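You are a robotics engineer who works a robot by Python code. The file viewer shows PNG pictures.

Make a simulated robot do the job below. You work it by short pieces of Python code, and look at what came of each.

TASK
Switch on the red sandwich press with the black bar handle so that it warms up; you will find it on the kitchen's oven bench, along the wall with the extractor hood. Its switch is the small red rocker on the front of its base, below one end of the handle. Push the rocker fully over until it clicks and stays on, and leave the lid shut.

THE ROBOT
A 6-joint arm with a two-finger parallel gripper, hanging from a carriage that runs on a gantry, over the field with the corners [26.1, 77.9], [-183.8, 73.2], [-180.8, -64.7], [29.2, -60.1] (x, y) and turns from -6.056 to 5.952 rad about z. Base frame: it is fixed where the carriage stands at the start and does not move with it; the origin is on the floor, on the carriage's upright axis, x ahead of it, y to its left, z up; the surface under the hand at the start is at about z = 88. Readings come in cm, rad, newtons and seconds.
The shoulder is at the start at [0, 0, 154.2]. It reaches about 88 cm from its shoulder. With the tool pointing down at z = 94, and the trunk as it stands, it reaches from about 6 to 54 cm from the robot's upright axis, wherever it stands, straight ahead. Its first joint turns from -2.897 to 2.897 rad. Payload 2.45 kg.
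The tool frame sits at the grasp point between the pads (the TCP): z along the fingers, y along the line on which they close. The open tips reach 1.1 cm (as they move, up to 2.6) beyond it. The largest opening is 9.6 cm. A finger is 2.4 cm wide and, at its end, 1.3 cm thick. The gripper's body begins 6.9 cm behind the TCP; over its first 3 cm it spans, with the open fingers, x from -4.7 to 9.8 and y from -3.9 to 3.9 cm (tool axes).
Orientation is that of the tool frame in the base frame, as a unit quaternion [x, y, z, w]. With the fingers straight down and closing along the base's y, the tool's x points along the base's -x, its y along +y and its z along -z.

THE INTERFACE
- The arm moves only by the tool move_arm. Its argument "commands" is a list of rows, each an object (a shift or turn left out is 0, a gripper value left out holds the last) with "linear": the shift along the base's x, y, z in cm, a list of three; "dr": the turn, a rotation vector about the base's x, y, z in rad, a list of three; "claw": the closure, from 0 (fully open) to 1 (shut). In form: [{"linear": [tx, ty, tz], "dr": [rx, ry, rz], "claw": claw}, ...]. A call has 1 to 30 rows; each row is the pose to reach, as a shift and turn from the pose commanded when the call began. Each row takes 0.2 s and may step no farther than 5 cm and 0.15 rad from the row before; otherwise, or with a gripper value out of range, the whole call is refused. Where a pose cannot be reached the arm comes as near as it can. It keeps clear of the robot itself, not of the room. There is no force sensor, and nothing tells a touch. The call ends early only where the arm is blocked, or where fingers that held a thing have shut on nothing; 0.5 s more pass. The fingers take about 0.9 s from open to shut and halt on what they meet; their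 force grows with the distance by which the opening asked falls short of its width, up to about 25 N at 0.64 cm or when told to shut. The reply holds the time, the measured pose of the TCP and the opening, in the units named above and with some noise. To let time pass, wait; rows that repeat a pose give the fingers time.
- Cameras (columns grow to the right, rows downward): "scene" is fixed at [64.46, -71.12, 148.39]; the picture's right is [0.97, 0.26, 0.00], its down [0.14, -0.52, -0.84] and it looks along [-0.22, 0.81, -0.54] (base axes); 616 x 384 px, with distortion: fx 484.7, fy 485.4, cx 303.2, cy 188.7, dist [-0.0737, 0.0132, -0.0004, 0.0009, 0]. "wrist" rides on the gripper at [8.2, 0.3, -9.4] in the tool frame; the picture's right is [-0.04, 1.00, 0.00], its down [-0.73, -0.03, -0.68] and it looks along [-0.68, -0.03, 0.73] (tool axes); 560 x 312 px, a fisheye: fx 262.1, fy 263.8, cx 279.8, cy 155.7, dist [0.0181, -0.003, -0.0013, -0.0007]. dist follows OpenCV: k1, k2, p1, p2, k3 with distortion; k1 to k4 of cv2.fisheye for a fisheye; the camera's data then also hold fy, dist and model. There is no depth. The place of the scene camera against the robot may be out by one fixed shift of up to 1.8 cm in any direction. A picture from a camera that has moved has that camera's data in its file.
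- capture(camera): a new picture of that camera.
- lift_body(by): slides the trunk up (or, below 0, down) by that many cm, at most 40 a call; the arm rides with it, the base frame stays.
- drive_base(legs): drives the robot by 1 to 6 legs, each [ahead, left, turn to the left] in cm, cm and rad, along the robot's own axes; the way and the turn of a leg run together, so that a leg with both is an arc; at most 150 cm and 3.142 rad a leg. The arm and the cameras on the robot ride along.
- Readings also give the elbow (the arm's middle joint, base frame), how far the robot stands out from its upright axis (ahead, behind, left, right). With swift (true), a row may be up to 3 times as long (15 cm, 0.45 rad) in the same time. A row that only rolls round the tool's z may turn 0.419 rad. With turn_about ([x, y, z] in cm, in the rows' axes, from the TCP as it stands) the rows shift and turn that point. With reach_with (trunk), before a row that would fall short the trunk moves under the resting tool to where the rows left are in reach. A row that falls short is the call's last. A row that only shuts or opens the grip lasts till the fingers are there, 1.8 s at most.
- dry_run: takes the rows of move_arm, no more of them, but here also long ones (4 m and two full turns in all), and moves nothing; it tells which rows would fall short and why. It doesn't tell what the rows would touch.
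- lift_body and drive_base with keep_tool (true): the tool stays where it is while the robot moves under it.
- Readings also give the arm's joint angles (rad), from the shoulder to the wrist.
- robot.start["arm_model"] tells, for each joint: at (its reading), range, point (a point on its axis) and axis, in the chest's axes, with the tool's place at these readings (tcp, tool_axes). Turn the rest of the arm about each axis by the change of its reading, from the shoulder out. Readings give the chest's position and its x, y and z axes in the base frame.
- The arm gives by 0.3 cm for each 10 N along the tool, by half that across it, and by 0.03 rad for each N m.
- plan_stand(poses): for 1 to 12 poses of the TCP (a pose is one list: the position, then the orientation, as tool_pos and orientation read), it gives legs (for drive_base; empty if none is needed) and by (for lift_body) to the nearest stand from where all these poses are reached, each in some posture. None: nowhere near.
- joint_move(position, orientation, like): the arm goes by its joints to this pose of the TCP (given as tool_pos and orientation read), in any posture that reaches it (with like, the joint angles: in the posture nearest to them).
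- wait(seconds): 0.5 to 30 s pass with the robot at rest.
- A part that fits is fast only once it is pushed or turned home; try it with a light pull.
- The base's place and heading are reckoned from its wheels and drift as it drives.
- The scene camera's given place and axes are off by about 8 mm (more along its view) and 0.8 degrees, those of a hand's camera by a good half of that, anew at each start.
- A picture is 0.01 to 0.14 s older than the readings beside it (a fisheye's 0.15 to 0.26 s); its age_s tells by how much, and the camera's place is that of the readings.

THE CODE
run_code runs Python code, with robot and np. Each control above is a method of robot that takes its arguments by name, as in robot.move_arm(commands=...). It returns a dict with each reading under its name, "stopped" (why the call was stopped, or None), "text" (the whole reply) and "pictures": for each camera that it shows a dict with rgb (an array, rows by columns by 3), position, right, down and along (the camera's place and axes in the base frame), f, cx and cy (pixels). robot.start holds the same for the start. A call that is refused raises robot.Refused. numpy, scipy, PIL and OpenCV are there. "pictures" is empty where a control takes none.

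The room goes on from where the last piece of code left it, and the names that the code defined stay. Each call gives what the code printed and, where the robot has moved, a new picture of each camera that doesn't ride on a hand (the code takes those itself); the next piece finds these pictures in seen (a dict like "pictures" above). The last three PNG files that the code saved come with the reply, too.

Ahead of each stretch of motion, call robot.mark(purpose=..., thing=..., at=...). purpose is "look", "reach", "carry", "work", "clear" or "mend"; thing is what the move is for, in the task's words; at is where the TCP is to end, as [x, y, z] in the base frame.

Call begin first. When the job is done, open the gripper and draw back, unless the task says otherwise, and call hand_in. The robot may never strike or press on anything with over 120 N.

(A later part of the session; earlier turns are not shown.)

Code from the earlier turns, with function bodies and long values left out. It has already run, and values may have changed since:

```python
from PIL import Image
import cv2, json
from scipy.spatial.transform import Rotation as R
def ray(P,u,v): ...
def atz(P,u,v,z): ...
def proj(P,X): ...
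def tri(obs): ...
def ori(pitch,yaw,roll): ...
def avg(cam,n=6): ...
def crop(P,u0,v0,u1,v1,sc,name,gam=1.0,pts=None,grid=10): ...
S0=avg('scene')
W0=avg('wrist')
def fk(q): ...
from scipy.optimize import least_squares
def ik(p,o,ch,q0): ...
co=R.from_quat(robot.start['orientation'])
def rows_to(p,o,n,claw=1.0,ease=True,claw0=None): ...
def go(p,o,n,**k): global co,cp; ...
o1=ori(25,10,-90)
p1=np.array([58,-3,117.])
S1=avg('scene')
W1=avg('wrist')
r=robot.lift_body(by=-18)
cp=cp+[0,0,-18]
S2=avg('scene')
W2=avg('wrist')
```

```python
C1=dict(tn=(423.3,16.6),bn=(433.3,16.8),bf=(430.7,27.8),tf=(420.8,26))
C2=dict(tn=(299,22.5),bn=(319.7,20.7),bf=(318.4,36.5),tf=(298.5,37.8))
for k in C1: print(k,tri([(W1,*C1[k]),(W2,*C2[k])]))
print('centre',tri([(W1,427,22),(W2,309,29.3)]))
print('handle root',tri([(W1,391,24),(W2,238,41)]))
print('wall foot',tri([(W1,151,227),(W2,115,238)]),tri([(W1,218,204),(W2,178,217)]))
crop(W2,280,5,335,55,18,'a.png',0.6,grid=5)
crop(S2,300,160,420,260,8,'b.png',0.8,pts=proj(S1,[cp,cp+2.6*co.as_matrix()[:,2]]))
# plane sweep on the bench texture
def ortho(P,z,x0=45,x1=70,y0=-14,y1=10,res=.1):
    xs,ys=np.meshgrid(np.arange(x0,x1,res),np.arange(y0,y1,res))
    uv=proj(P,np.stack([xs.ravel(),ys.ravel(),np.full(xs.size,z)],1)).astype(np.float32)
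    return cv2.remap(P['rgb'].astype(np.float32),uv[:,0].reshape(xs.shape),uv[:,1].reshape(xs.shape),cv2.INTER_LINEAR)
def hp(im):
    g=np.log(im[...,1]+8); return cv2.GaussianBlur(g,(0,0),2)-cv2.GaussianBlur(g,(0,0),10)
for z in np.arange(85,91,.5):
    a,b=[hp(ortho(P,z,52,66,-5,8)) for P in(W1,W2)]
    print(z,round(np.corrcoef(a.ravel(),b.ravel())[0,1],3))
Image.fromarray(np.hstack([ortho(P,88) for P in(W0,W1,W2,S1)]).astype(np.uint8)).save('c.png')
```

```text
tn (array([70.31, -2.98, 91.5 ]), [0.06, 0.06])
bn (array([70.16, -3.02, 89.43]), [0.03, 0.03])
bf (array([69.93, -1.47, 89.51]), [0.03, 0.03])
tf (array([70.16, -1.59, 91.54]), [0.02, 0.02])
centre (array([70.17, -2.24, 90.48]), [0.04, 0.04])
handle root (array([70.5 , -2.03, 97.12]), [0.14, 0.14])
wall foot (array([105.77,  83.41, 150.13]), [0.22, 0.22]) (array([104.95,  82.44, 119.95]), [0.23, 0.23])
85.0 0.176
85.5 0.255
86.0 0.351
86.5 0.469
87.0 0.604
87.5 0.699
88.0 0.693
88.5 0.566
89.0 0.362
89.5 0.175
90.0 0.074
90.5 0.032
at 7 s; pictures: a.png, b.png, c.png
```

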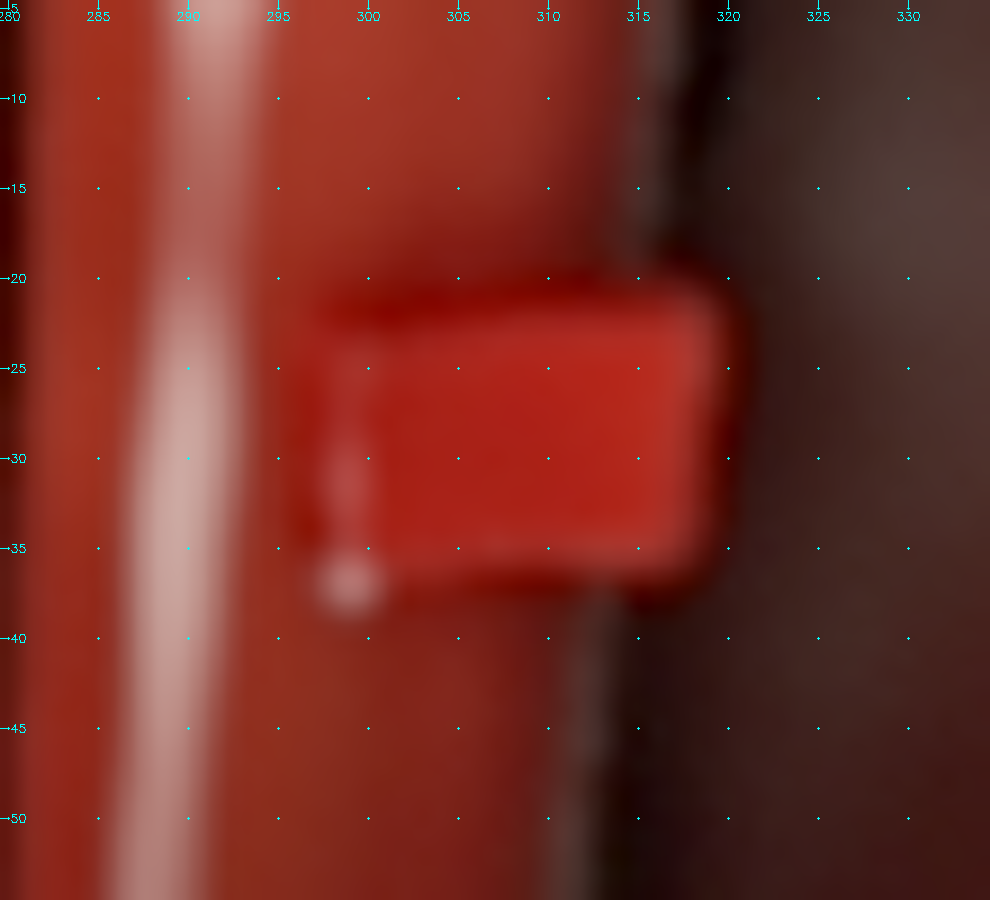

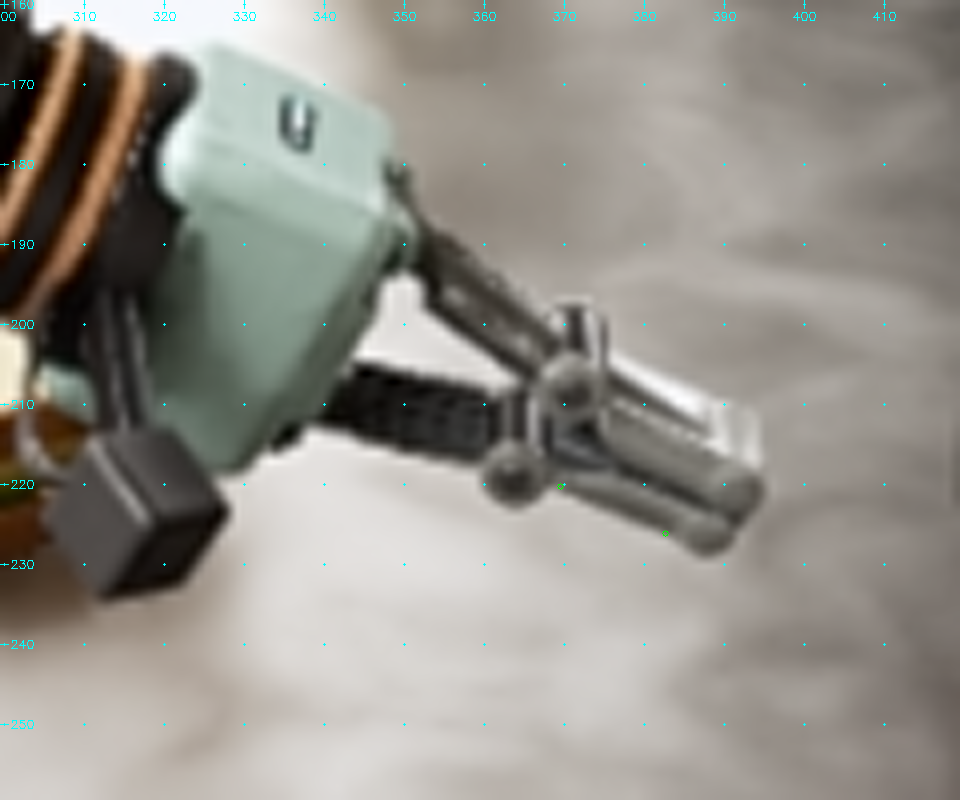

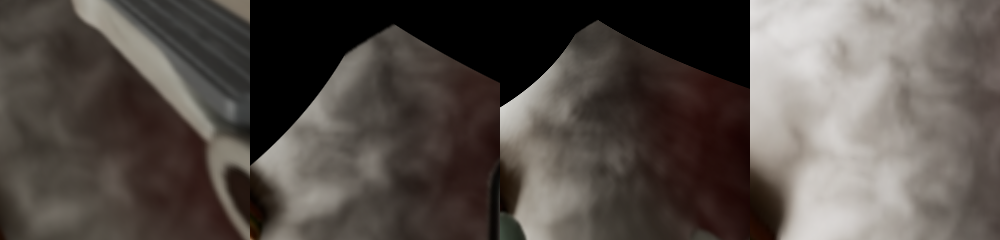

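```python
Hpx=[(391,24),(402,29),(412,35),(419,42),(422,52),(421,66),(413,85),(400,115),(386,145)]
H=np.array([atz(W1,u,v,97.1) for u,v in Hpx]);print(H)
crop(W2,200,0,340,120,7,'a.png',0.6,pts=proj(W2,H))
# fingertip outline in tool frame (side plane x=+1.1)
def toolpts(P,px,xp,pos,o):
    out=[]
    for u,v in px:
        c,d=ray(P,u,v); c=o.inv().apply(c-pos); d=o.inv().apply(d); out.append(c+d*(xp-c[0])/d[0])
    return np.array(out)
def meas(n=8):
    rs=[robot.capture(camera='wrist') for i in range(n)]
    return np.mean([r['tool_pos'] for r in rs],0),R.from_quat([r['orientation'] for r in rs]).mean()
try:
    mp,mo=meas()
except Exception as e:
    print('ex',e); mp,mo=np.array(r['tool_pos']),R.from_quat(r['orientation'])
print(mp,mo.as_quat(),cp)
print(toolpts(W2,[(284.3,84.5),(296,82),(306,84),(311,90),(312,100),(274,84),(263,86),(259,92)],1.1,mp,mo))
print('knuckles',toolpts(W2,[(251,147),(322,145),(231,150),(343,147)],1.4,mp,mo))
print('open pads',toolpts(W0,[(180,107),(391,101)],1.1,np.array(robot.start['tool_pos']),R.from_quat([0,1,0,0])),toolpts(W0,[(192,145),(381,138)],-1.1,np.array(robot.start['tool_pos']),R.from_quat([0,1,0,0])))
Hd=np.vstack([np.linspace(H[i],H[i+1],8) for i in range(len(H)-1)])
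boxes={'fing':([-1.2,-1.4,-1.5],[1.2,1.4,2.6]),'knuck':([-1.4,-2.4,-3.2],[1.4,2.4,-1.2]),'link':([-1.2,-3.2,-6.9],[1.2,3.2,-3.2]),'body':([-2.6,-3.9,-12],[2.6,3.9,-6.9]),'bbox':([-4.7,-3.9,-12],[9.8,3.9,-6.9])}
import itertools
rr=.4; cor=np.array([1.2-rr,1.3-rr,2.6-rr])
for th,ps,ro in [(25,10,0),(22,20,40),(25,30,35),(25,30,45),(25,35,40),(25,40,35),(25,45,35),(28,45,35),(25,50,30),(25,55,30)]:
    o=ori(th,ps,-90-ro); c=np.array([70.5-rr,-2.15,89.75]); T=c-o.apply(cor)
    oth=[o.apply(cor*[a,b,1])+T-c for a,b in((1,-1),(-1,1),(-1,-1))]
    s=''
    for k,(lo,hi) in boxes.items():
        h=o.inv().apply(Hd-T); d=np.linalg.norm(h-np.clip(h,lo,hi),axis=1).min()-1.0
        zz=min((o.apply(p)+T)[2] for p in itertools.product(*zip(lo,hi)))-87.75
        s+=f' {k} h{d:.1f} b{zz:.1f}'
    print((th,ps,ro),T,'top',oth[0],'bot',oth[1],'far',oth[2],s)
    for b in([0,0],[5,-15],[10,-25]):
        q,cst=ik(T,o,np.array(b+[136.15]),np.array(r['joint angles'])); print('    ',b,q,round(cst,2))
```

```text
[[70.46 -1.9  97.1 ]
 [68.74 -2.14 97.1 ]
 [67.2  -2.21 97.1 ]
 [66.05 -2.   97.1 ]
 [65.26 -1.24 97.1 ]
 [64.73  0.21 97.1 ]
 [64.73  2.82 97.1 ]
 [64.67  7.46 97.1 ]
 [64.6  13.08 97.1 ]]
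ex 'tool_pos'
[58.06 -2.89 99.16] [ 0.65 -0.54  0.34 -0.41] [58. -3. 99.]
[[ 1.1   0.36  4.31]
 [ 1.1   1.06  4.59]
 [ 1.1   1.63  4.31]
 [ 1.1   1.85  3.57]
 [ 1.1   1.8   2.47]
 [ 1.1  -0.24  4.42]
 [ 1.1  -0.88  4.23]
 [ 1.1  -1.07  3.53]]
knuckles [[ 1.4  -1.04 -1.5 ]
 [ 1.4   1.81 -1.51]
 [ 1.4  -1.84 -1.64]
 [ 1.4   2.65 -1.66]]
open pads [[ 1.1  -5.49  2.58]
 [ 1.1   6.19  2.56]] [[-1.1  -5.14  1.89]
 [-1.1   5.88  2.05]]
(25, 10, 0) [68.37 -1.64 91.5 ] top [0.75 0.13 1.63] bot [-0.28  1.58  0.  ] far [0.47 1.71 1.63]  fing h2.7 b1.4 knuck h1.1 b2.1 link h-0.4 b2.2 body h0.6 b3.1 bbox h0.6 b3.1
     [0, 0] [ 0.11  0.45 -0.    1.08  0.58 -0.48 -2.22] 0.0
     [5, -15] [-0.22  0.31  0.    1.3  -0.1  -0.47 -1.46] 0.0
     [10, -25] [-0.48  0.27  0.    1.35 -0.52 -0.57 -0.99] 0.0
(22, 20, 40) [67.84 -1.71 90.74] top [0.09 1.26 1.28] bot [-0.78  1.02 -0.95] far [-0.69  2.28  0.32]  fing h3.1 b0.3 knuck h1.6 b0.9 link h0.8 b1.2 body h1.6 b1.3 bbox h1.6 b0.0
     [0, 0] [ 0.18  0.48 -0.    0.96  1.04 -0.57 -3.45] 0.0
     [5, -15] [-0.14  0.29 -0.    1.26  0.49 -0.42 -2.8 ] 0.0
     [10, -25] [-0.4   0.22  0.    1.36 -0.12 -0.39 -2.14] 0.0
(25, 30, 35) [67.89 -2.07 90.93] top [0.02 1.21 1.34] bot [-0.99  0.94 -0.83] far [-0.97  2.15  0.5 ]  fing h2.9 b0.4 knuck h1.4 b1.2 link h0.6 b1.5 body h1.9 b1.9 bbox h1.9 b0.8
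     [0, 0] [ 0.24  0.58  0.    0.84  1.1  -0.78 -3.52] 0.0
     [5, -15] [-0.06  0.34 -0.    1.23  0.76 -0.62 -3.05] 0.0
     [10, -25] [-0.31  0.24 -0.    1.37  0.4  -0.52 -2.62] 0.0
(25, 30, 45) [67.8  -2.09 90.74] top [-0.17  1.37  1.15] bot [-0.98  0.74 -1.03] far [-1.15  2.11  0.13]  fing h3.1 b0.2 knuck h1.6 b1.1 link h1.0 b1.5 body h1.8 b1.7 bbox h1.8 b0.4
     [0, 0] [ 0.24  0.58 -0.    0.83  1.11 -0.77 -3.7 ] 0.0
     [5, -15] [-0.06  0.34 -0.    1.23  0.77 -0.62 -3.23] 0.0
     [10, -25] [-0.31  0.24  0.    1.37  0.4  -0.52 -2.8 ] 0.0
(25, 35, 40) [67.84 -2.28 90.84] top [-0.19  1.28  1.25] bot [-1.06  0.75 -0.93] far [-1.25  2.04  0.32]  fing h3.0 b0.3 knuck h1.6 b1.1 link h0.9 b1.5 body h2.2 b1.8 bbox h2.2 b0.6
     [0, 0] [ 0.26  0.65  0.    0.71  1.17 -0.85 -3.74] 0.0
     [5, -15] [-0.03  0.37 -0.    1.19  0.89 -0.7  -3.29] 0.0
     [10, -25] [-0.26  0.25  0.    1.35  0.6  -0.58 -2.94] 0.0
(25, 40, 35) [67.91 -2.46 90.93] top [-0.19  1.19  1.34] bot [-1.14  0.75 -0.83] far [-1.33  1.95  0.5 ]  fing h2.9 b0.4 knuck h1.6 b1.2 link h0.9 b1.5 body h2.5 b1.9 bbox h2.5 b0.8
     [0, 0] [ 0.28  0.75  0.    0.53  1.24 -0.92 -3.8 ] 0.0
     [5, -15] [ 0.01  0.4   0.    1.13  0.98 -0.79 -3.33] 0.0
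     [10, -25] [-0.22  0.27 -0.    1.32  0.75 -0.65 -3.03] 0.0
(25, 45, 35) [67.94 -2.65 90.93] top [-0.29  1.17  1.34] bot [-1.2   0.65 -0.83] far [-1.49  1.82  0.5 ]  fing h3.0 b0.4 knuck h1.8 b1.2 link h1.1 b1.5 body h2.8 b1.9 bbox h2.8 b0.8
     [0, 0] [ 0.3   0.9  -0.    0.22  1.33 -0.96 -4.02] 0.12
     [5, -15] [ 0.04  0.45  0.    1.06  1.05 -0.87 -3.45] 0.0
     [10, -25] [-0.18  0.3  -0.    1.28  0.87 -0.74 -3.18] 0.0
(28, 45, 35) [67.99 -2.6  91.03] top [-0.24  1.22  1.3 ] bot [-1.23  0.62 -0.81] far [-1.47  1.84  0.49]  fing h2.8 b0.4 knuck h1.5 b1.4 link h0.8 b1.9 body h2.4 b2.4 bbox h2.4 b1.3
     [0, 0] [ 0.29  0.92  0.    0.22  1.26 -0.96 -3.96] 0.02
     [5, -15] [ 0.03  0.46  0.    1.08  0.96 -0.9  -3.37] 0.0
     [10, -25] [-0.19  0.32 -0.    1.3   0.78 -0.78 -3.1 ] 0.0
(25, 50, 30) [68.05 -2.82 91.02] top [-0.27  1.08  1.41] bot [-1.28  0.63 -0.73] far [-1.54  1.71  0.69]  fing h3.0 b0.5 knuck h1.9 b1.3 link h1.2 b1.6 body h3.1 b2.0 bbox h3.1 b1.0
     [0, 0] [ 0.31  0.91  0.    0.22  1.29 -1.03 -3.94] 1.44
     [5, -15] [ 0.06  0.51  0.    0.97  1.1  -0.96 -3.47] 0.0
     [10, -25] [-0.15  0.34 -0.    1.23  0.96 -0.82 -3.22] 0.0
(25, 55, 30) [68.11 -3.   91.02] top [-0.36  1.06  1.41] bot [-1.33  0.52 -0.73] far [-1.69  1.57  0.69]  fing h3.1 b0.5 knuck h2.0 b1.3 link h1.4 b1.6 body h3.4 b2.0 bbox h3.4 b1.0
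     [0, 0] [ 0.32  0.93 -0.    0.22  1.25 -1.1  -3.95] 4.34
     [5, -15] [ 0.09  0.57 -0.    0.85  1.15 -1.04 -3.57] 0.0
     [10, -25] [-0.12  0.38 -0.    1.17  1.03 -0.91 -3.33] 0.0
at 7 s; pictures: a.png
```

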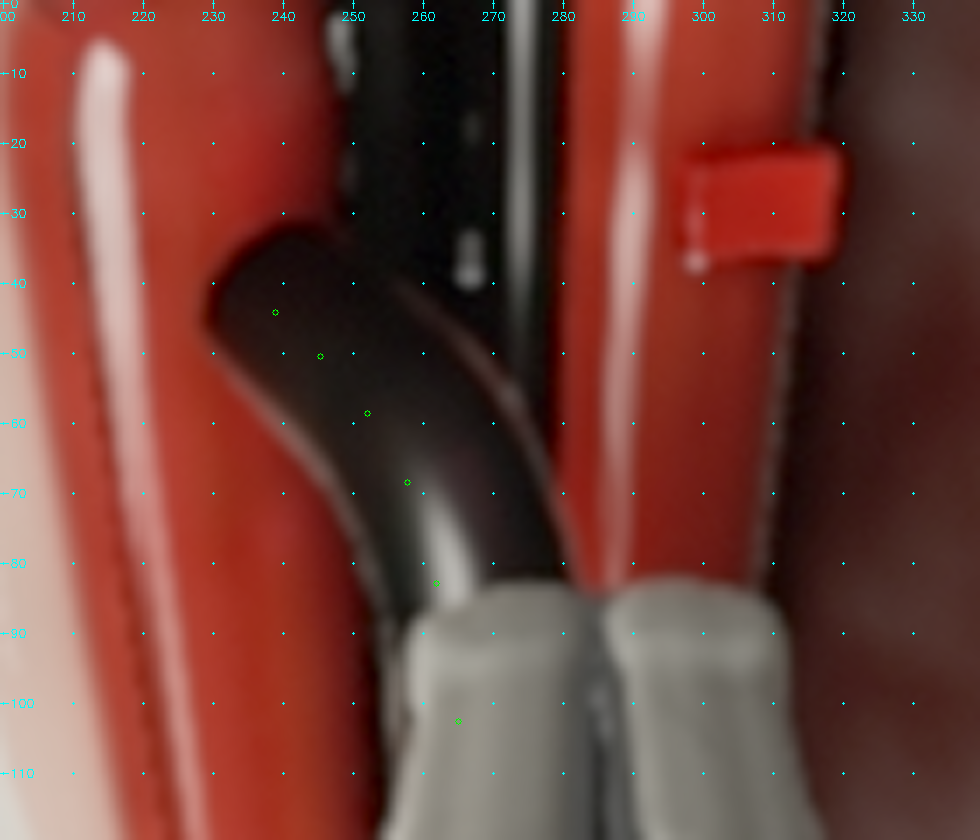

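```python
def tool_of(P):
    # tool pose from the given camera pose
    Rc=np.stack([P['right'],P['down'],P['along']],1); o=R.from_matrix(Rc)*RC0.inv(); return P['position']-o.apply(TC0),o
o_0=R.from_quat([0,1,0,0])
RC0=R.from_quat([(o.inv()*R.from_matrix(np.stack([P['right'],P['down'],P['along']],1))).as_quat() for P,o in((W0,o_0),(W2,mo))]).mean()
print([o.inv().apply(P['position']-p) for P,p,o in((W0,[39.36,-35.22,114.1],o_0),(W1,[57.89,-2.97,117.04],mo),(W2,mp,mo))])
TC0=np.array([8.22,0.32,-9.36])
def fixW(P,x):
    p,o=tool_of(P); Q=dict(P); Q['position']=p+o.apply(TC0+x[:3]); M=(o*R.from_rotvec(x[3:6])*RC0).as_matrix()
    Q['right'],Q['down'],Q['along']=M.T; return Q
def fixS(P,x):
    Q=dict(P); Q['position']=P['position']+x[:3]; r_=R.from_rotvec(x[3:6])
    for k in('right','down','along'): Q[k]=r_.apply(P[k])
    return Q
def tw(P,X):
    p,o=tool_of(P); return p+o.apply(X)
world=[ [('S',446.3,259.3),('W1',427,22),('W2',309,29.3)],
        [('S',456,229),('W1',390,23),('W2',239,41)],
        [('S',523.5,191),('W1',311,58),('W0',476,237.5)],
        [('S',328.5,201),('W1',513,217),('W0',533,89)]]
X0=np.array([[70.6,-1,90.5],[71,-1,97],[84,10,100],[46,9,92.]])
def res(x,show=False):
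    w,s=x[:6],x[6:12]; a,zt,k,b,c,b2,c2,h=x[12:20]; X=x[20:].reshape(-1,3)
    C=dict(S=fixS(S0,s),W0=fixW(W0,w),W1=fixW(W1,w),W2=fixW(W2,w)); E=[]
    def add(c_,Pw,u,v,sg=1.): E.extend((proj(C[c_],Pw)[0]-[u,v])/sg)
    for p_,uv in(([a,-h,zt],(180,107)),([a,h,zt],(391,101)),([-a,-h,zt],(192,145)),([-a,h,zt],(381,138)),([k,-b,c],(112,179)),([k,b,c],(463,170))): add('W0',tw(W0,p_),*uv)
    for p_,uv in(([a,h,zt],(185,222)),([-a,h,zt],(204.5,225.5)),([-k,-b,c],(147.5,251.5))): add('S',tw(W0,p_),*uv,.7)
    for p_,uv,u1,u2 in(([k,-b2,c2],(251,147),(379,105.5),(371,207.5)),([k,b2,c2],(322.5,145.5),(370.5,119.5),(363.5,219)),([a,0,zt+c2-c],(284.3,84.5),(403,125.5),(392.5,224.5))):
        add('W2',tw(W2,p_),*uv); add('S',tw(W1,p_),*u1,.7); add('S',tw(W2,p_),*u2,.7)
    for Xi,ob in zip(X,world):
        for c_,u,v in ob: add(c_,Xi,u,v)
    if show: print(np.array(E))
    return np.r_[E,w[:3]/.7,w[3:]/.01,s[:3]/1.5,s[3:]/.015,(a-1.1)/.15,(zt-1.05)/.15,(h-4.8)/.1]
sol=least_squares(res,np.r_[np.zeros(12),1.1,1.05,1.4,6.2,-3,1.4,-1.5,4.8,X0.ravel()]); x=sol.x; res(x,True)
xw,xs=x[:6],x[6:12]
print('wrist',xw[:3],np.degrees(xw[3:]),'scene',xs[:3],np.degrees(xs[3:]));print(x[12:20]);print(x[20:].reshape(-1,3))
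print('sd',np.sqrt(np.diag(np.linalg.inv(sol.jac.T@sol.jac))))
F1,F2=fixW(W1,xw),fixW(W2,xw)
RK={k:tri([(F1,*C1[k]),(F2,*C2[k])])[0] for k in C1};print(RK)
for z in np.arange(87,89,.2):
    a,b=[hp(ortho(P,z,52,66,-4,9)) for P in(F1,F2)]
    print(round(z,1),round(np.corrcoef(a.ravel(),b.ravel())[0,1],3),end='; ')
print(toolpts(F2,[(284.3,84.5),(296,82),(306,84),(311,90),(312,100),(274,84),(263,86),(259,92)],1.15,*tool_of(W2)))
```

```text
[array([ 8.22,  0.32, -9.33]), array([ 8.18,  0.3 , -9.22]), array([ 8.22,  0.42, -9.42])]
[ 0.25 -0.51 -0.51 -1.23  0.04 -0.54  0.17  0.75  0.17  0.92  0.04 -0.16
  0.65 -0.26 -1.26 -0.89  0.32  0.56 -0.47  0.27 -0.01  0.27 -0.43  0.98
 -0.09 -0.39  0.38  0.16  0.06 -0.08  0.39  0.62  0.18  0.68 -0.45 -0.54
  0.4  -0.49  0.3  -0.4   0.15  0.18  0.36 -0.32  0.34 -0.74  0.08  0.51
  0.21 -0.55  0.56 -0.06 -0.23  0.15 -0.29 -0.01 -0.24  0.44 -0.98  0.26]
wrist [-1.12 -0.3   0.31] [-0.07  0.19  0.04] scene [-0.73  0.55 -2.52] [0.42 0.59 0.33]
[ 1.16  0.99  1.32  6.13 -3.75  1.23 -2.29  4.89]
[[70.3  -1.21 90.65]
 [70.93 -0.91 97.1 ]
 [82.39 10.33 99.68]
 [46.5   9.57 91.95]]
sd [0.09 0.04 0.14 0.   0.   0.   0.35 0.27 0.32 0.   0.   0.   0.03 0.12
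 0.07 0.08 0.13 0.03 0.13 0.05 0.21 0.16 0.17 0.19 0.14 0.12 0.32 0.32
 0.24 0.13 0.33 0.36]
{'tn': array([70.5 , -1.9 , 91.63]), 'bn': array([70.35, -1.94, 89.57]), 'bf': array([70.12, -0.4 , 89.65]), 'tf': array([70.35, -0.51, 91.67])}
87.0 0.451; 87.2 0.495; 87.4 0.539; 87.6 0.575; 87.8 0.607; 88.0 0.626; 88.2 0.626; 88.4 0.61; 88.6 0.568; 88.8 0.51; [[ 1.15 -0.02  2.54]
 [ 1.15  0.57  2.78]
 [ 1.15  1.05  2.53]
 [ 1.15  1.23  1.91]
 [ 1.15  1.19  0.98]
 [ 1.15 -0.53  2.64]
 [ 1.15 -1.06  2.47]
 [ 1.15 -1.22  1.88]]
at 7 s; pictures: none, as the robot has not moved
```

```python
th=np.radians(32); V=np.array([[np.sin(th),-(1-np.cos(th))],[1-np.cos(th),np.sin(th)]])/th
leg=np.linalg.solve(V,[7,-35.5]); print(leg)
robot.mark(purpose='reach',thing='red rocker switch of the sandwich press',at=[57.8,-7.3,99])
r=robot.drive_base(legs=[[float(leg[0]),float(leg[1]),float(th)]]); print(r['text'])
S3=avg('scene');W3=avg('wrist',8)
print(tool_of(W3)[0],tool_of(W3)[1].as_matrix().T)
crop(W3,0,0,560,312,2,'a.png',0.8,grid=40,pts=proj(fixW(W3,xw),list(RK.values())))
```

```text
[ -3.1  -36.53]
time_s: 9.1
tool_pos: [57.47, -6.47, 99.1]
orientation: [0.773, -0.338, 0.214, -0.492]
grip_width: 0.0
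joint angles: [0.166, 0.15, 0.0, 1.763, 0.417, -0.846, -2.004]
elbow: [15.3, -32.13, 101.59]
trunk travel left (down, up): [-31.6, 28.6]
robot x, y, heading: [7.36, -35.49, 0.575]
stands out: [60.9, 9.4, 13.0, 15.2]
chest position: [7.18, -35.4, 136.33]
chest axes: [[0.8402, 0.5422, 0.0], [-0.5422, 0.8402, -0.0001], [-0.0001, 0.0001, 1.0]]
[57.53 -6.45 98.95] [[ 0.68 -0.73 -0.  ]
 [-0.31 -0.29 -0.9 ]
 [ 0.66  0.62 -0.43]]
at 9 s; pictures: scene, a.png
```

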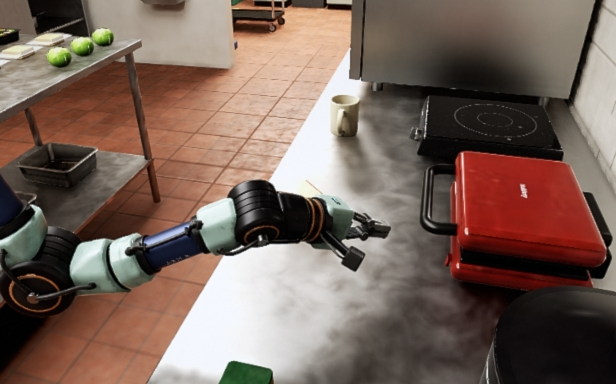

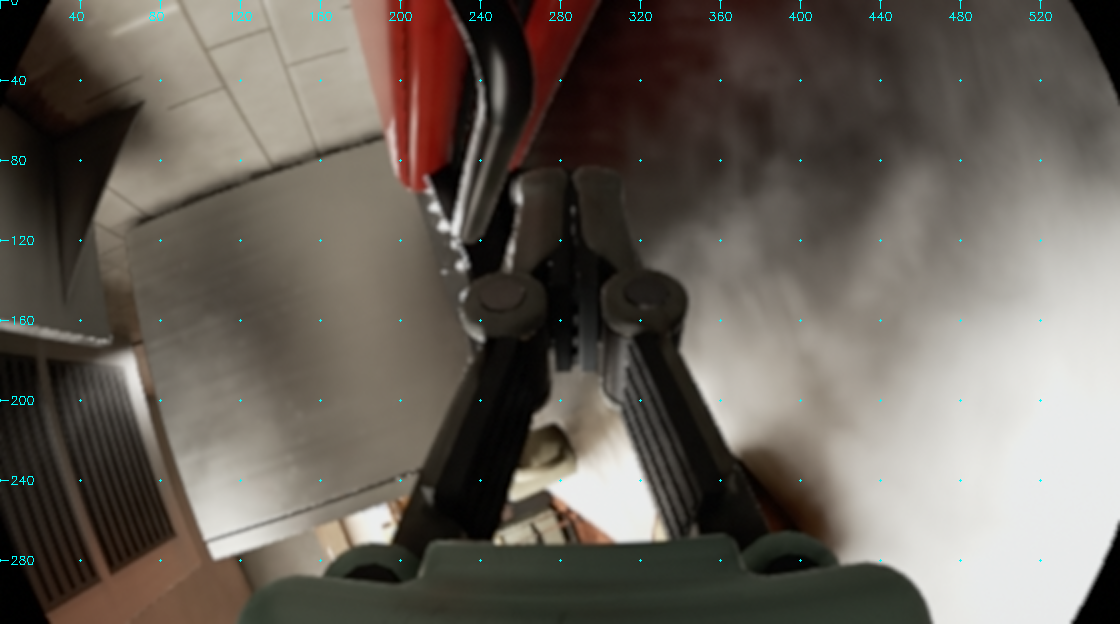

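```python
FS=fixS(S3,xs); a_,zt_,k_,b_,c_,b2_,c2_,h_=x[12:20]
KP=np.array([[k_,-b2_,c2_],[k_,b2_,c2_],[a_,0,zt_+c2_-c_]])
print(proj(FS,[tw(W3,p) for p in KP]))
crop(S3,340,195,410,260,13,'a.png',0.6,pts=proj(FS,[tw(W3,p) for p in KP]))
cp,co=tool_of(W3)
o2=ori(25,43,-125); c=np.array([70.6-rr,-1.1,89.95]); Tf=c-o2.apply(cor); zt=o2.as_matrix()[:,2]; print(Tf,zt)
H=np.array([atz(F1,u,v,97.1) for u,v in Hpx]);Hd=np.vstack([np.linspace(H[i],H[i+1],8) for i in range(len(H)-1)])
def clear(T,o):
    s=''
    for k,(lo,hi) in boxes.items():
        h=o.inv().apply(Hd-T); d=np.linalg.norm(h-np.clip(h,lo,hi),axis=1).min()-1.0
        zz=min((o.apply(p)+T)[2] for p in itertools.product(*zip(lo,hi)))-88.1
        s+=f' {k} h{d:.1f} b{zz:.1f}'
    return s
Ta=Tf+[-4.5,-2.5,1.8]
for T in(Ta,Tf):
    print(T,clear(T,o2)); Q=dict(W3); Q['position']=T+o2.apply(TC0); Q['right'],Q['down'],Q['along']=(o2*RC0).as_matrix().T
    print(proj(fixW(Q,xw),list(RK.values())), Q['position'], proj(FS,fixW(Q,xw)['position']))
print(robot.dry_run(commands=rows_to(Ta,o2,7)+rows_to(Tf,o2,1))['text'])
```

```text
[[370.8  223.41]
 [364.37 236.6 ]
 [388.11 231.98]]
[68.03 -1.52 91.13] [ 0.66  0.62 -0.42]
[63.53 -4.02 92.93]  fing h2.8 b2.1 knuck h3.3 b2.8 link h4.7 b3.2 body h8.0 b3.5 bbox h8.0 b2.4
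[[291.52  18.06]
 [316.12  33.13]
 [297.94  41.44]
 [275.77  26.69]] [ 63.42 -13.58 100.92] [[402.86 248.49]]
[68.03 -1.52 91.13]  fing h2.8 b0.3 knuck h1.6 b1.0 link h0.9 b1.4 body h2.9 b1.7 bbox h2.9 b0.6
[[289.35  75.89]
 [321.77  90.88]
 [297.84  97.68]
 [268.6   83.3 ]] [ 67.92 -11.08  99.12] [[432.87 252.34]]
every row is in reach
at 9 s; pictures: scene, a.png
```

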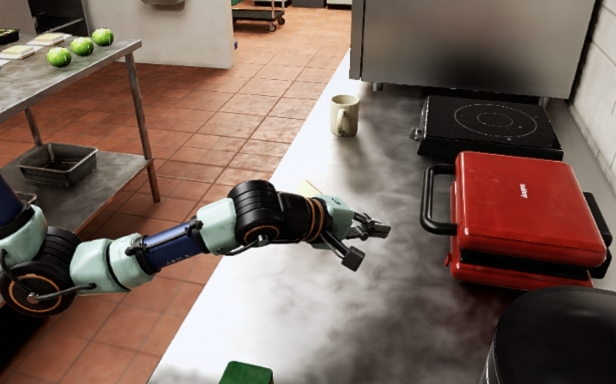

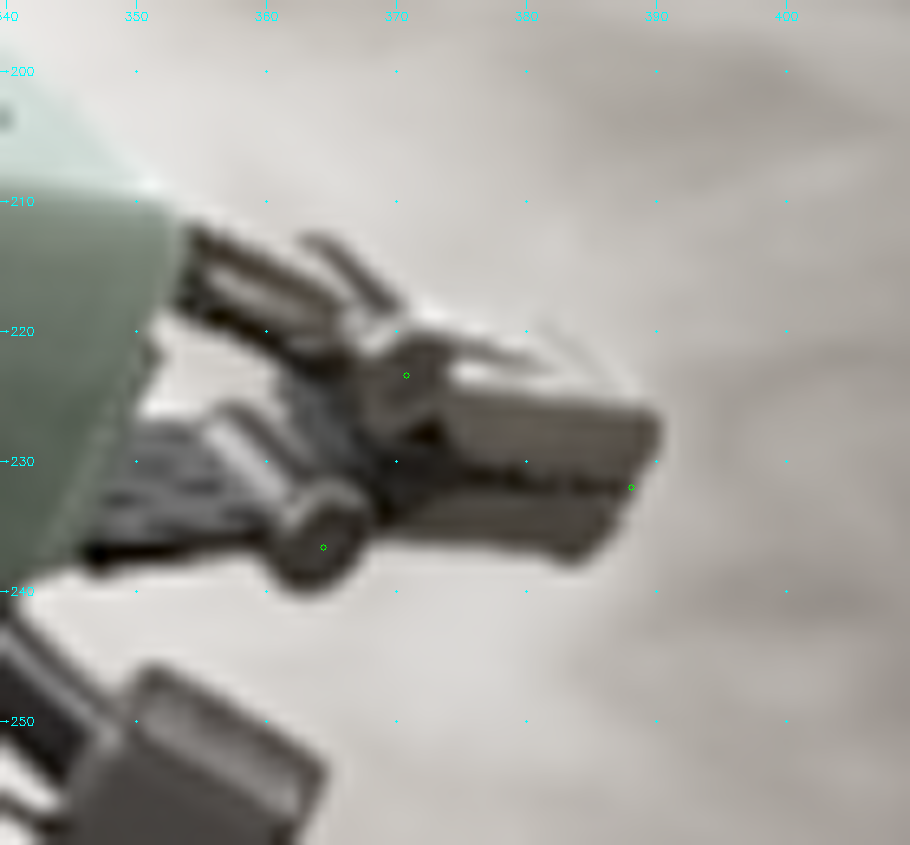

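```python
robot.mark(purpose='reach',thing='red rocker switch of the sandwich press',at=[float(v) for v in Ta])
r=go(Ta,o2,7)
S4=avg('scene');W4=avg('wrist',10);F4=fixW(W4,xw)
print(tool_of(W4)[0],cp,np.degrees((tool_of(W4)[1]*co.inv()).as_rotvec()))
crop(W4,0,0,560,312,2,'a.png',0.8,grid=40)
crop(W4,240,0,350,115,8,'b.png',0.6,pts=proj(F4,list(RK.values())))
```

```text
time_s: 11.0
tool_pos: [63.69, -4.12, 92.9]
orientation: [0.838, -0.087, 0.353, -0.408]
grip_width: 0.0
joint angles: [0.173, 0.321, 0.0, 1.318, 0.586, -0.607, -2.833]
elbow: [20.71, -29.75, 103.81]
joints allow a turn about the tool's z of: [5.76, -0.175]
trunk travel left (down, up): [-31.6, 28.6]
robot x, y, heading: [7.38, -35.53, 0.576]
stands out: [67.3, 9.4, 13.0, 15.2]
chest position: [7.2, -35.44, 136.33]
chest axes: [[0.84, 0.5425, 0.0], [-0.5425, 0.84, 0.0], [0.0, 0.0, 1.0]]
[63.64 -4.07 92.8 ] [63.53 -4.02 92.93] [ 0.2  -0.13  0.04]
at 11 s; pictures: scene, a.png, b.png
```

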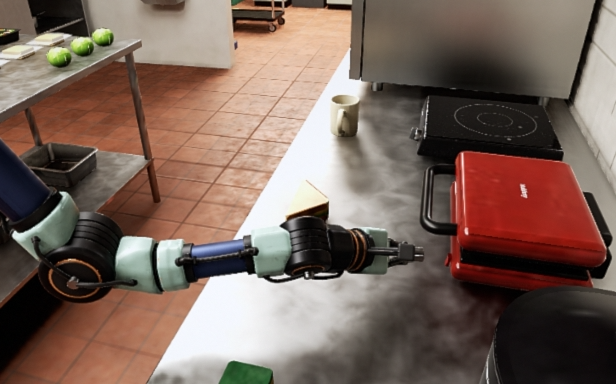

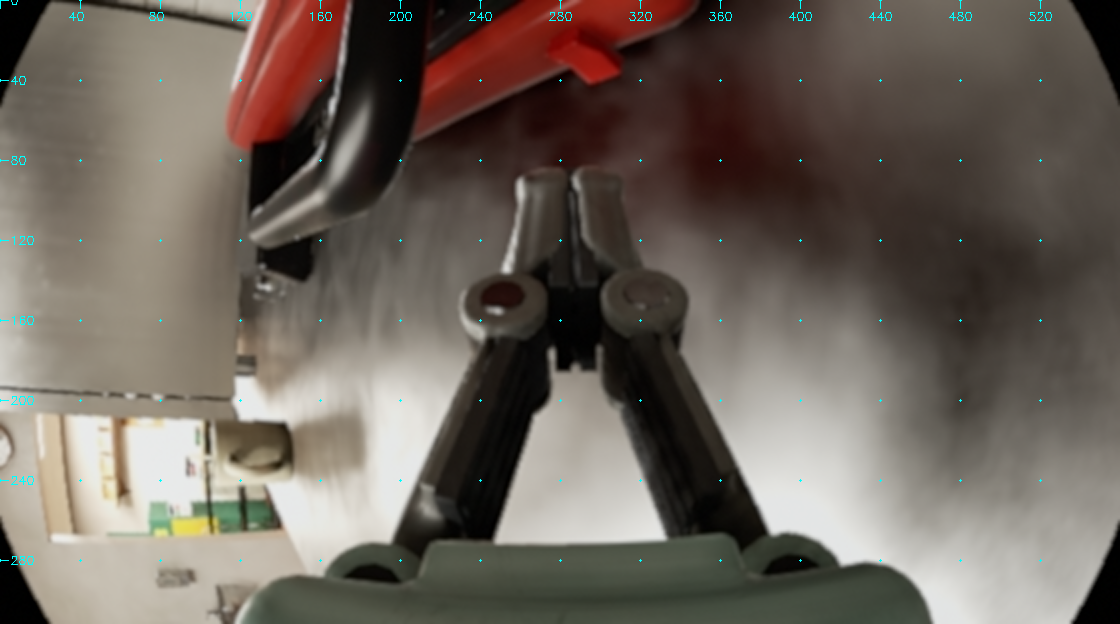

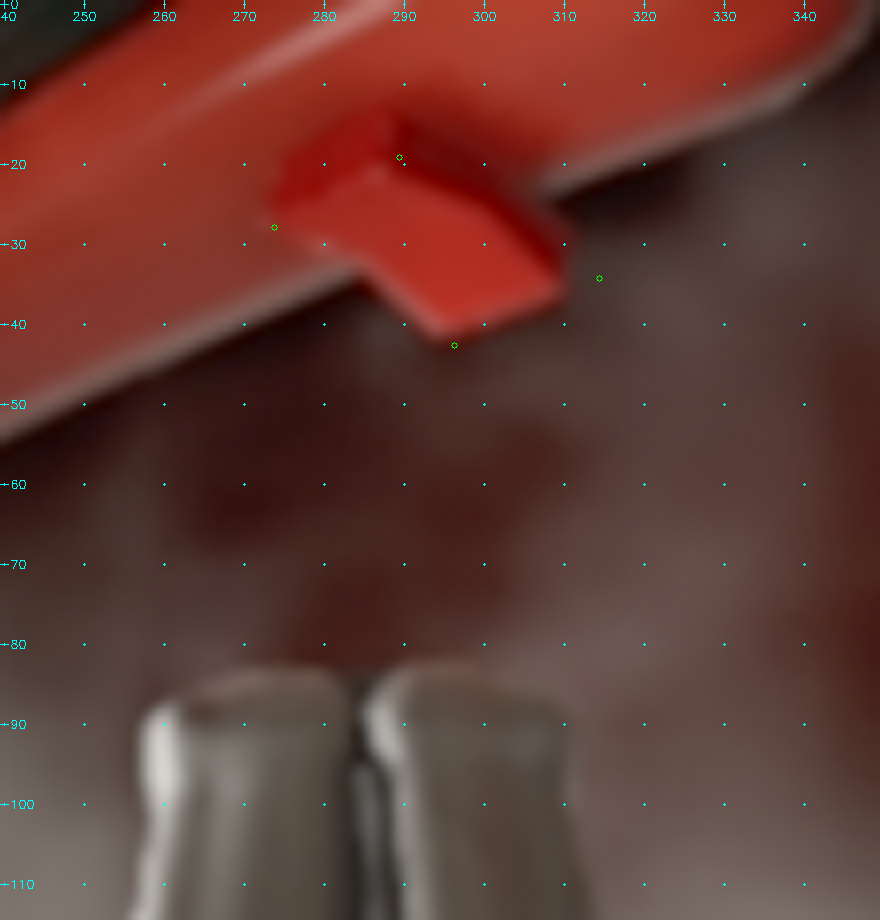

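```python
C4=dict(tn=(286.5,20),bn=(310,36),bf=(295,42),tf=(273,27))
for k in C4: print(k,tri([(F1,*C1[k]),(F2,*C2[k]),(F4,*C4[k])]),tri([(F2,*C2[k]),(F4,*C4[k])]))
def aty(P,u,v,y):
    o,d=ray(P,u,v); return o+d*(y-o[1])/d[1]
print([aty(F4,u,v,-1.8) for u,v in((288,12.5),(286.5,20),(299.5,25.5),(310,36),(311,28))])
print([aty(F4,u,v,-.5) for u,v in((275,19),(273,27),(285,34),(295,42))])
for z in np.arange(87,89.2,.2):
    a,b=[hp(ortho(P,z,54,66,-2,9)) for P in(F1,F2)]
    print(round(z,1),round(np.corrcoef(a.ravel(),b.ravel())[0,1],3),end='; ')
crop(S4,380,230,470,290,11,'a.png',0.6,pts=proj(FS,[tw(W4,p) for p in KP]))
```

```text
tn (array([70.36, -1.95, 91.8 ]), [0.04, 0.11, 0.07]) (array([70.26, -2.05, 91.87]), [0.08, 0.08])
bn (array([70.09, -2.02, 89.87]), [0.05, 0.13, 0.1]) (array([69.99, -2.09, 89.93]), [0.11, 0.11])
bf (array([70.1 , -0.4 , 89.71]), [0.03, 0.05, 0.06]) (array([70.12, -0.41, 89.71]), [0.05, 0.05])
tf (array([70.36, -0.51, 91.7 ]), [0.03, 0.04, 0.05]) (array([70.45, -0.42, 91.64]), [0.03, 0.03])
[array([70.96, -1.8 , 91.73]), array([70.43, -1.8 , 91.77]), array([70.5 , -1.8 , 90.74]), array([70.17, -1.8 , 89.8 ]), array([70.75, -1.8 , 89.78])]
[array([71.  , -0.5 , 91.67]), array([70.4 , -0.5 , 91.73]), array([70.29, -0.5 , 90.75]), array([70.06, -0.5 , 89.85])]
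87.0 0.533; 87.2 0.586; 87.4 0.631; 87.6 0.662; 87.8 0.68; 88.0 0.68; 88.2 0.658; 88.4 0.614; 88.6 0.551; 88.8 0.475; 89.0 0.39; 89.2 0.29;
at 11 s; pictures: a.png
```

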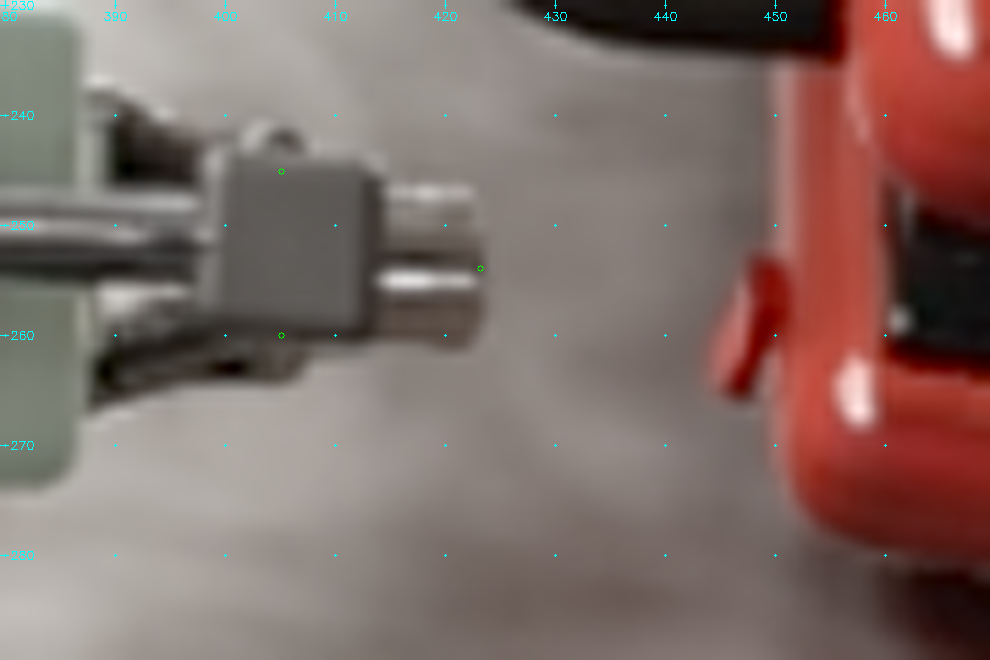

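```python
cp=np.array([63.6,-4.05,92.85])
def Tfor(x_,y_=-1.1,z_=89.93): return np.array([x_-rr,y_,z_])-o2.apply(cor)
Tb=Tfor(69.3)
robot.mark(purpose='reach',thing='red rocker switch of the sandwich press',at=[float(v) for v in Tb])
r=go(Tb,o2,5)
S5=avg('scene');W5=avg('wrist',10);F5=fixW(W5,xw)
print(tool_of(W5)[0],cp,np.degrees((tool_of(W5)[1]*co.inv()).as_rotvec()))
RK2=np.array([[70.4,-1.9,91.77],[70.42,-1.9,90.77],[70.1,-1.9,89.82],[70.1,-.45,89.8],[70.38,-.45,90.75],[70.4,-.45,91.72]])
crop(W5,0,0,560,312,2,'a.png',0.8,grid=40)
crop(W5,240,30,350,130,9,'b.png',0.6,pts=proj(F5,RK2))
```

```text
time_s: 12.3
tool_pos: [66.76, -1.57, 91.36]
orientation: [0.838, -0.088, 0.352, -0.409]
grip_width: 0.0
joint angles: [0.152, 0.457, 0.0, 1.052, 0.682, -0.49, -2.943]
elbow: [24.65, -27.73, 106.1]
joints allow a turn about the tool's z of: [5.934, 0.0]
trunk travel left (down, up): [-31.6, 28.6]
robot x, y, heading: [7.38, -35.53, 0.576]
stands out: [71.2, 9.4, 13.0, 14.8]
chest position: [7.2, -35.44, 136.33]
chest axes: [[0.84, 0.5425, 0.0], [-0.5425, 0.84, 0.0], [0.0, 0.0, 1.0]]
[66.71 -1.61 91.33] [66.73 -1.52 91.11] [ 0.38 -0.01 -0.  ]
at 12 s; pictures: scene, a.png, b.png
```

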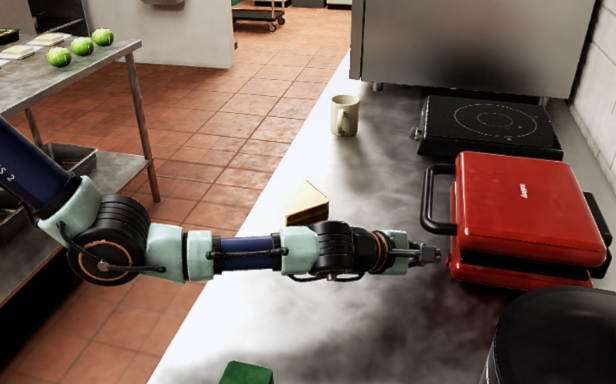

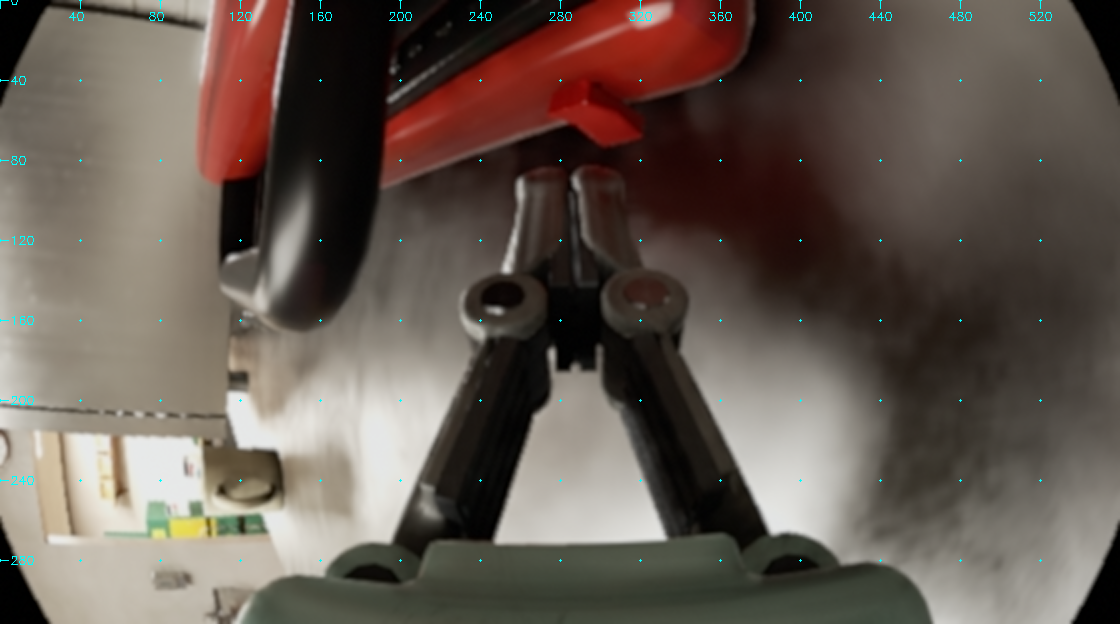

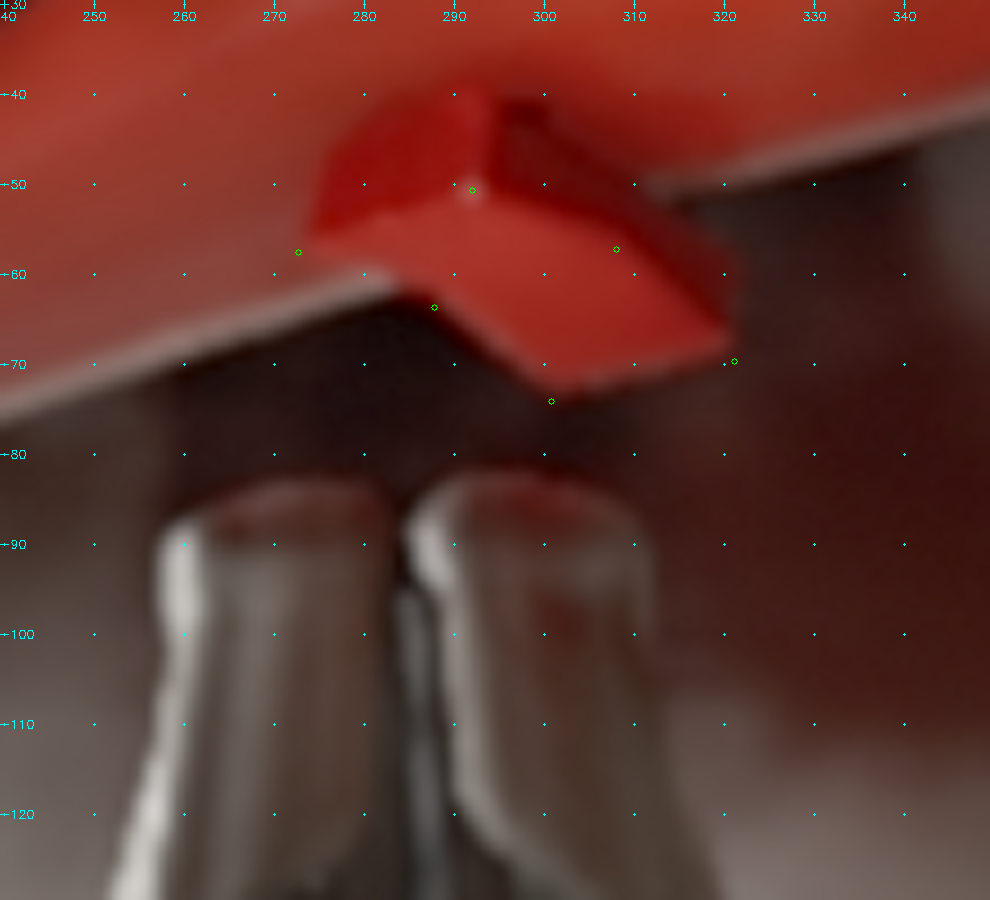

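```python
o2=ori(26,42.5,-123)
Tc=Tfor(70.62,-1.05,89.8); print(Tc,clear(Tc,o2))
d=robot.dry_run(commands=rows_to(Tc,o2,6,ease=False))['text']; print(d)
if 'every row' in d:
    robot.mark(purpose='work',thing='red rocker switch of the sandwich press',at=[float(v) for v in Tc])
    r=go(Tc,o2,6,ease=False)
    S6=avg('scene');W6=avg('wrist',6);F6=fixW(W6,xw)
    print(tool_of(W6)[0],cp,np.degrees((tool_of(W6)[1]*co.inv()).as_rotvec()))
    crop(W6,0,0,560,312,2,'a.png',0.8,grid=40)
    crop(W6,240,30,350,130,9,'b.png',0.6,pts=proj(F6,RK2))
```

```text
[68.08 -1.44 91.05]  fing h2.9 b0.2 knuck h1.6 b1.0 link h0.9 b1.4 body h2.7 b1.8 bbox h2.7 b0.7
every row is in reach
time_s: 13.9
tool_pos: [67.47, -1.64, 91.28]
orientation: [0.84, -0.108, 0.341, -0.407]
grip_width: 0.0
joint angles: [0.155, 0.497, 0.0, 1.002, 0.658, -0.492, -2.887]
elbow: [25.58, -27.37, 106.55]
joints allow a turn about the tool's z of: [5.934, 0.0]
trunk travel left (down, up): [-31.6, 28.6]
robot x, y, heading: [7.36, -35.53, 0.576]
stands out: [72.0, 9.4, 13.1, 15.3]
chest position: [7.09, -35.39, 136.24]
chest axes: [[0.8399, 0.5427, -0.001], [-0.5427, 0.8399, 0.0008], [0.0013, -0.0001, 1.0]]
[67.62 -1.61 91.17] [68.08 -1.44 91.05] [0.13 0.2  0.05]
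at 14 s; pictures: scene, a.png, b.png
```

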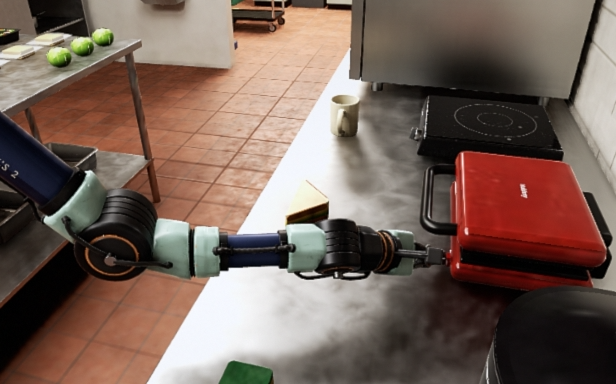

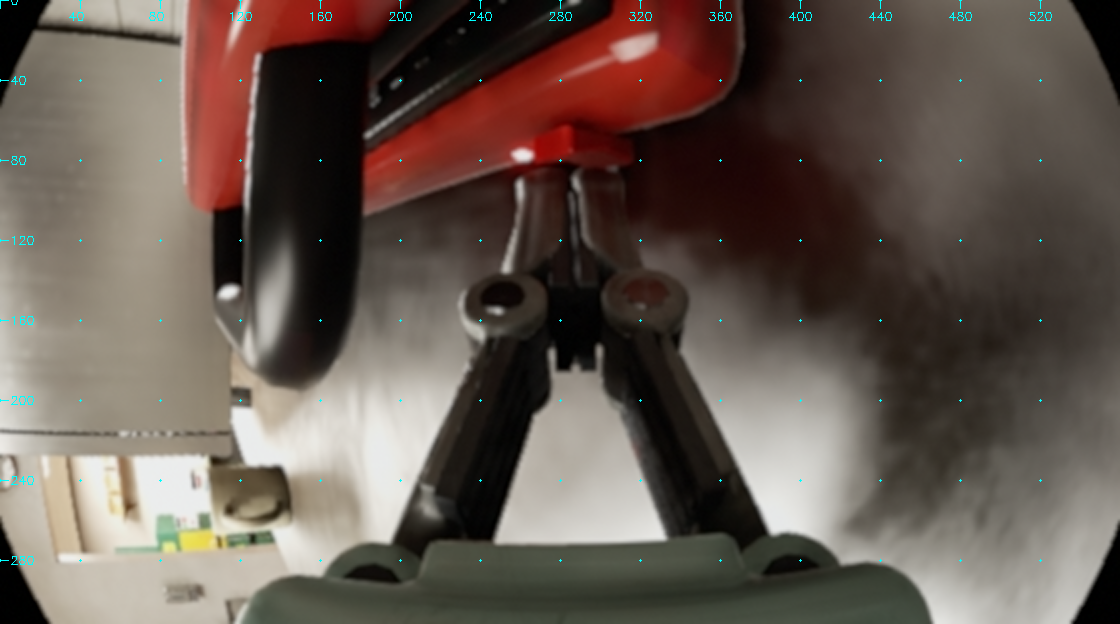

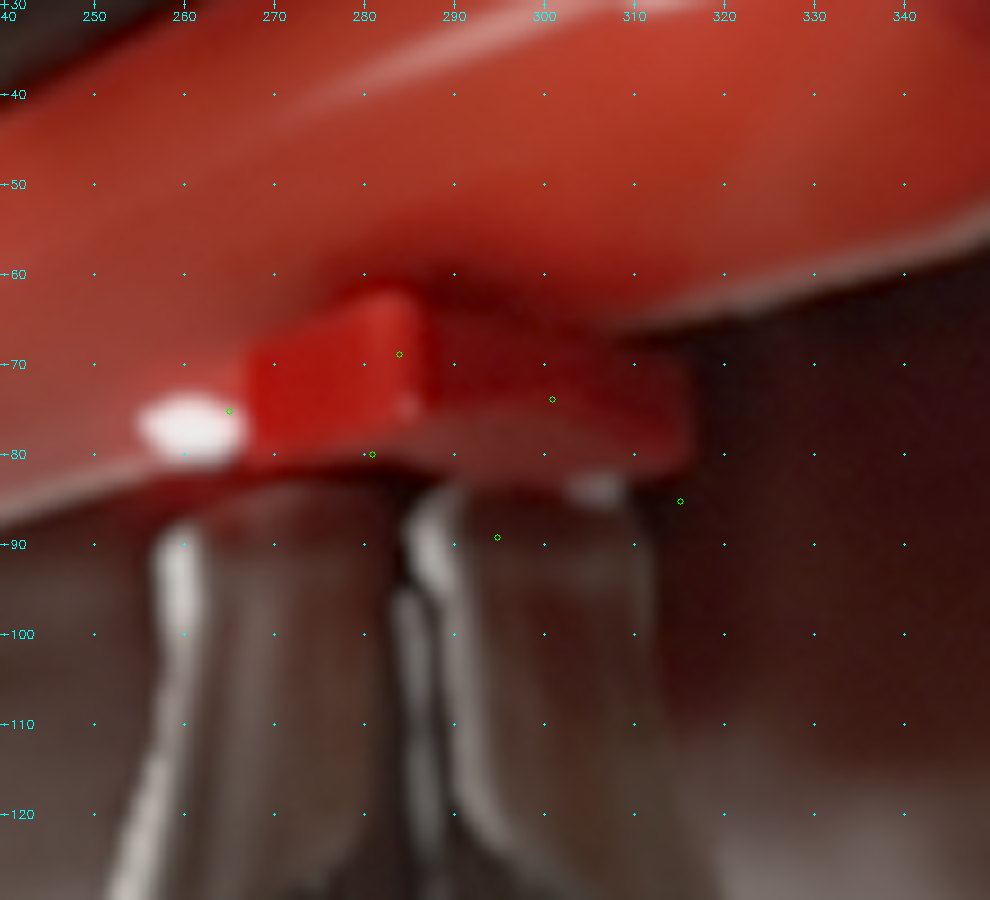

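```python
Td=np.array([63.8,-4.2,93.0])
robot.mark(purpose='clear',thing='red rocker switch of the sandwich press',at=[float(v) for v in Td])
r=go(Td,o2,5)
S7=avg('scene');W7=avg('wrist',6);F7=fixW(W7,xw)
crop(W7,0,0,560,312,2,'a.png',0.8,grid=40)
crop(W7,230,0,350,80,8,'b.png',0.6,pts=proj(F7,RK2))
crop(S7,410,210,480,290,12,'c.png',0.6)
```

```text
time_s: 15.3
tool_pos: [63.61, -4.31, 93.13]
orientation: [0.84, -0.11, 0.342, -0.406]
grip_width: 0.0
joint angles: [0.171, 0.323, 0.0, 1.337, 0.531, -0.634, -2.737]
elbow: [20.78, -29.73, 103.8]
joints allow a turn about the tool's z of: [5.76, -0.175]
trunk travel left (down, up): [-31.6, 28.6]
robot x, y, heading: [7.38, -35.53, 0.576]
stands out: [67.3, 9.4, 13.0, 15.5]
chest position: [7.39, -35.43, 136.28]
chest axes: [[0.84, 0.5425, 0.0], [-0.5425, 0.84, 0.0], [0.0, 0.0, 1.0]]
at 15 s; pictures: scene, a.png, b.png, c.png
```

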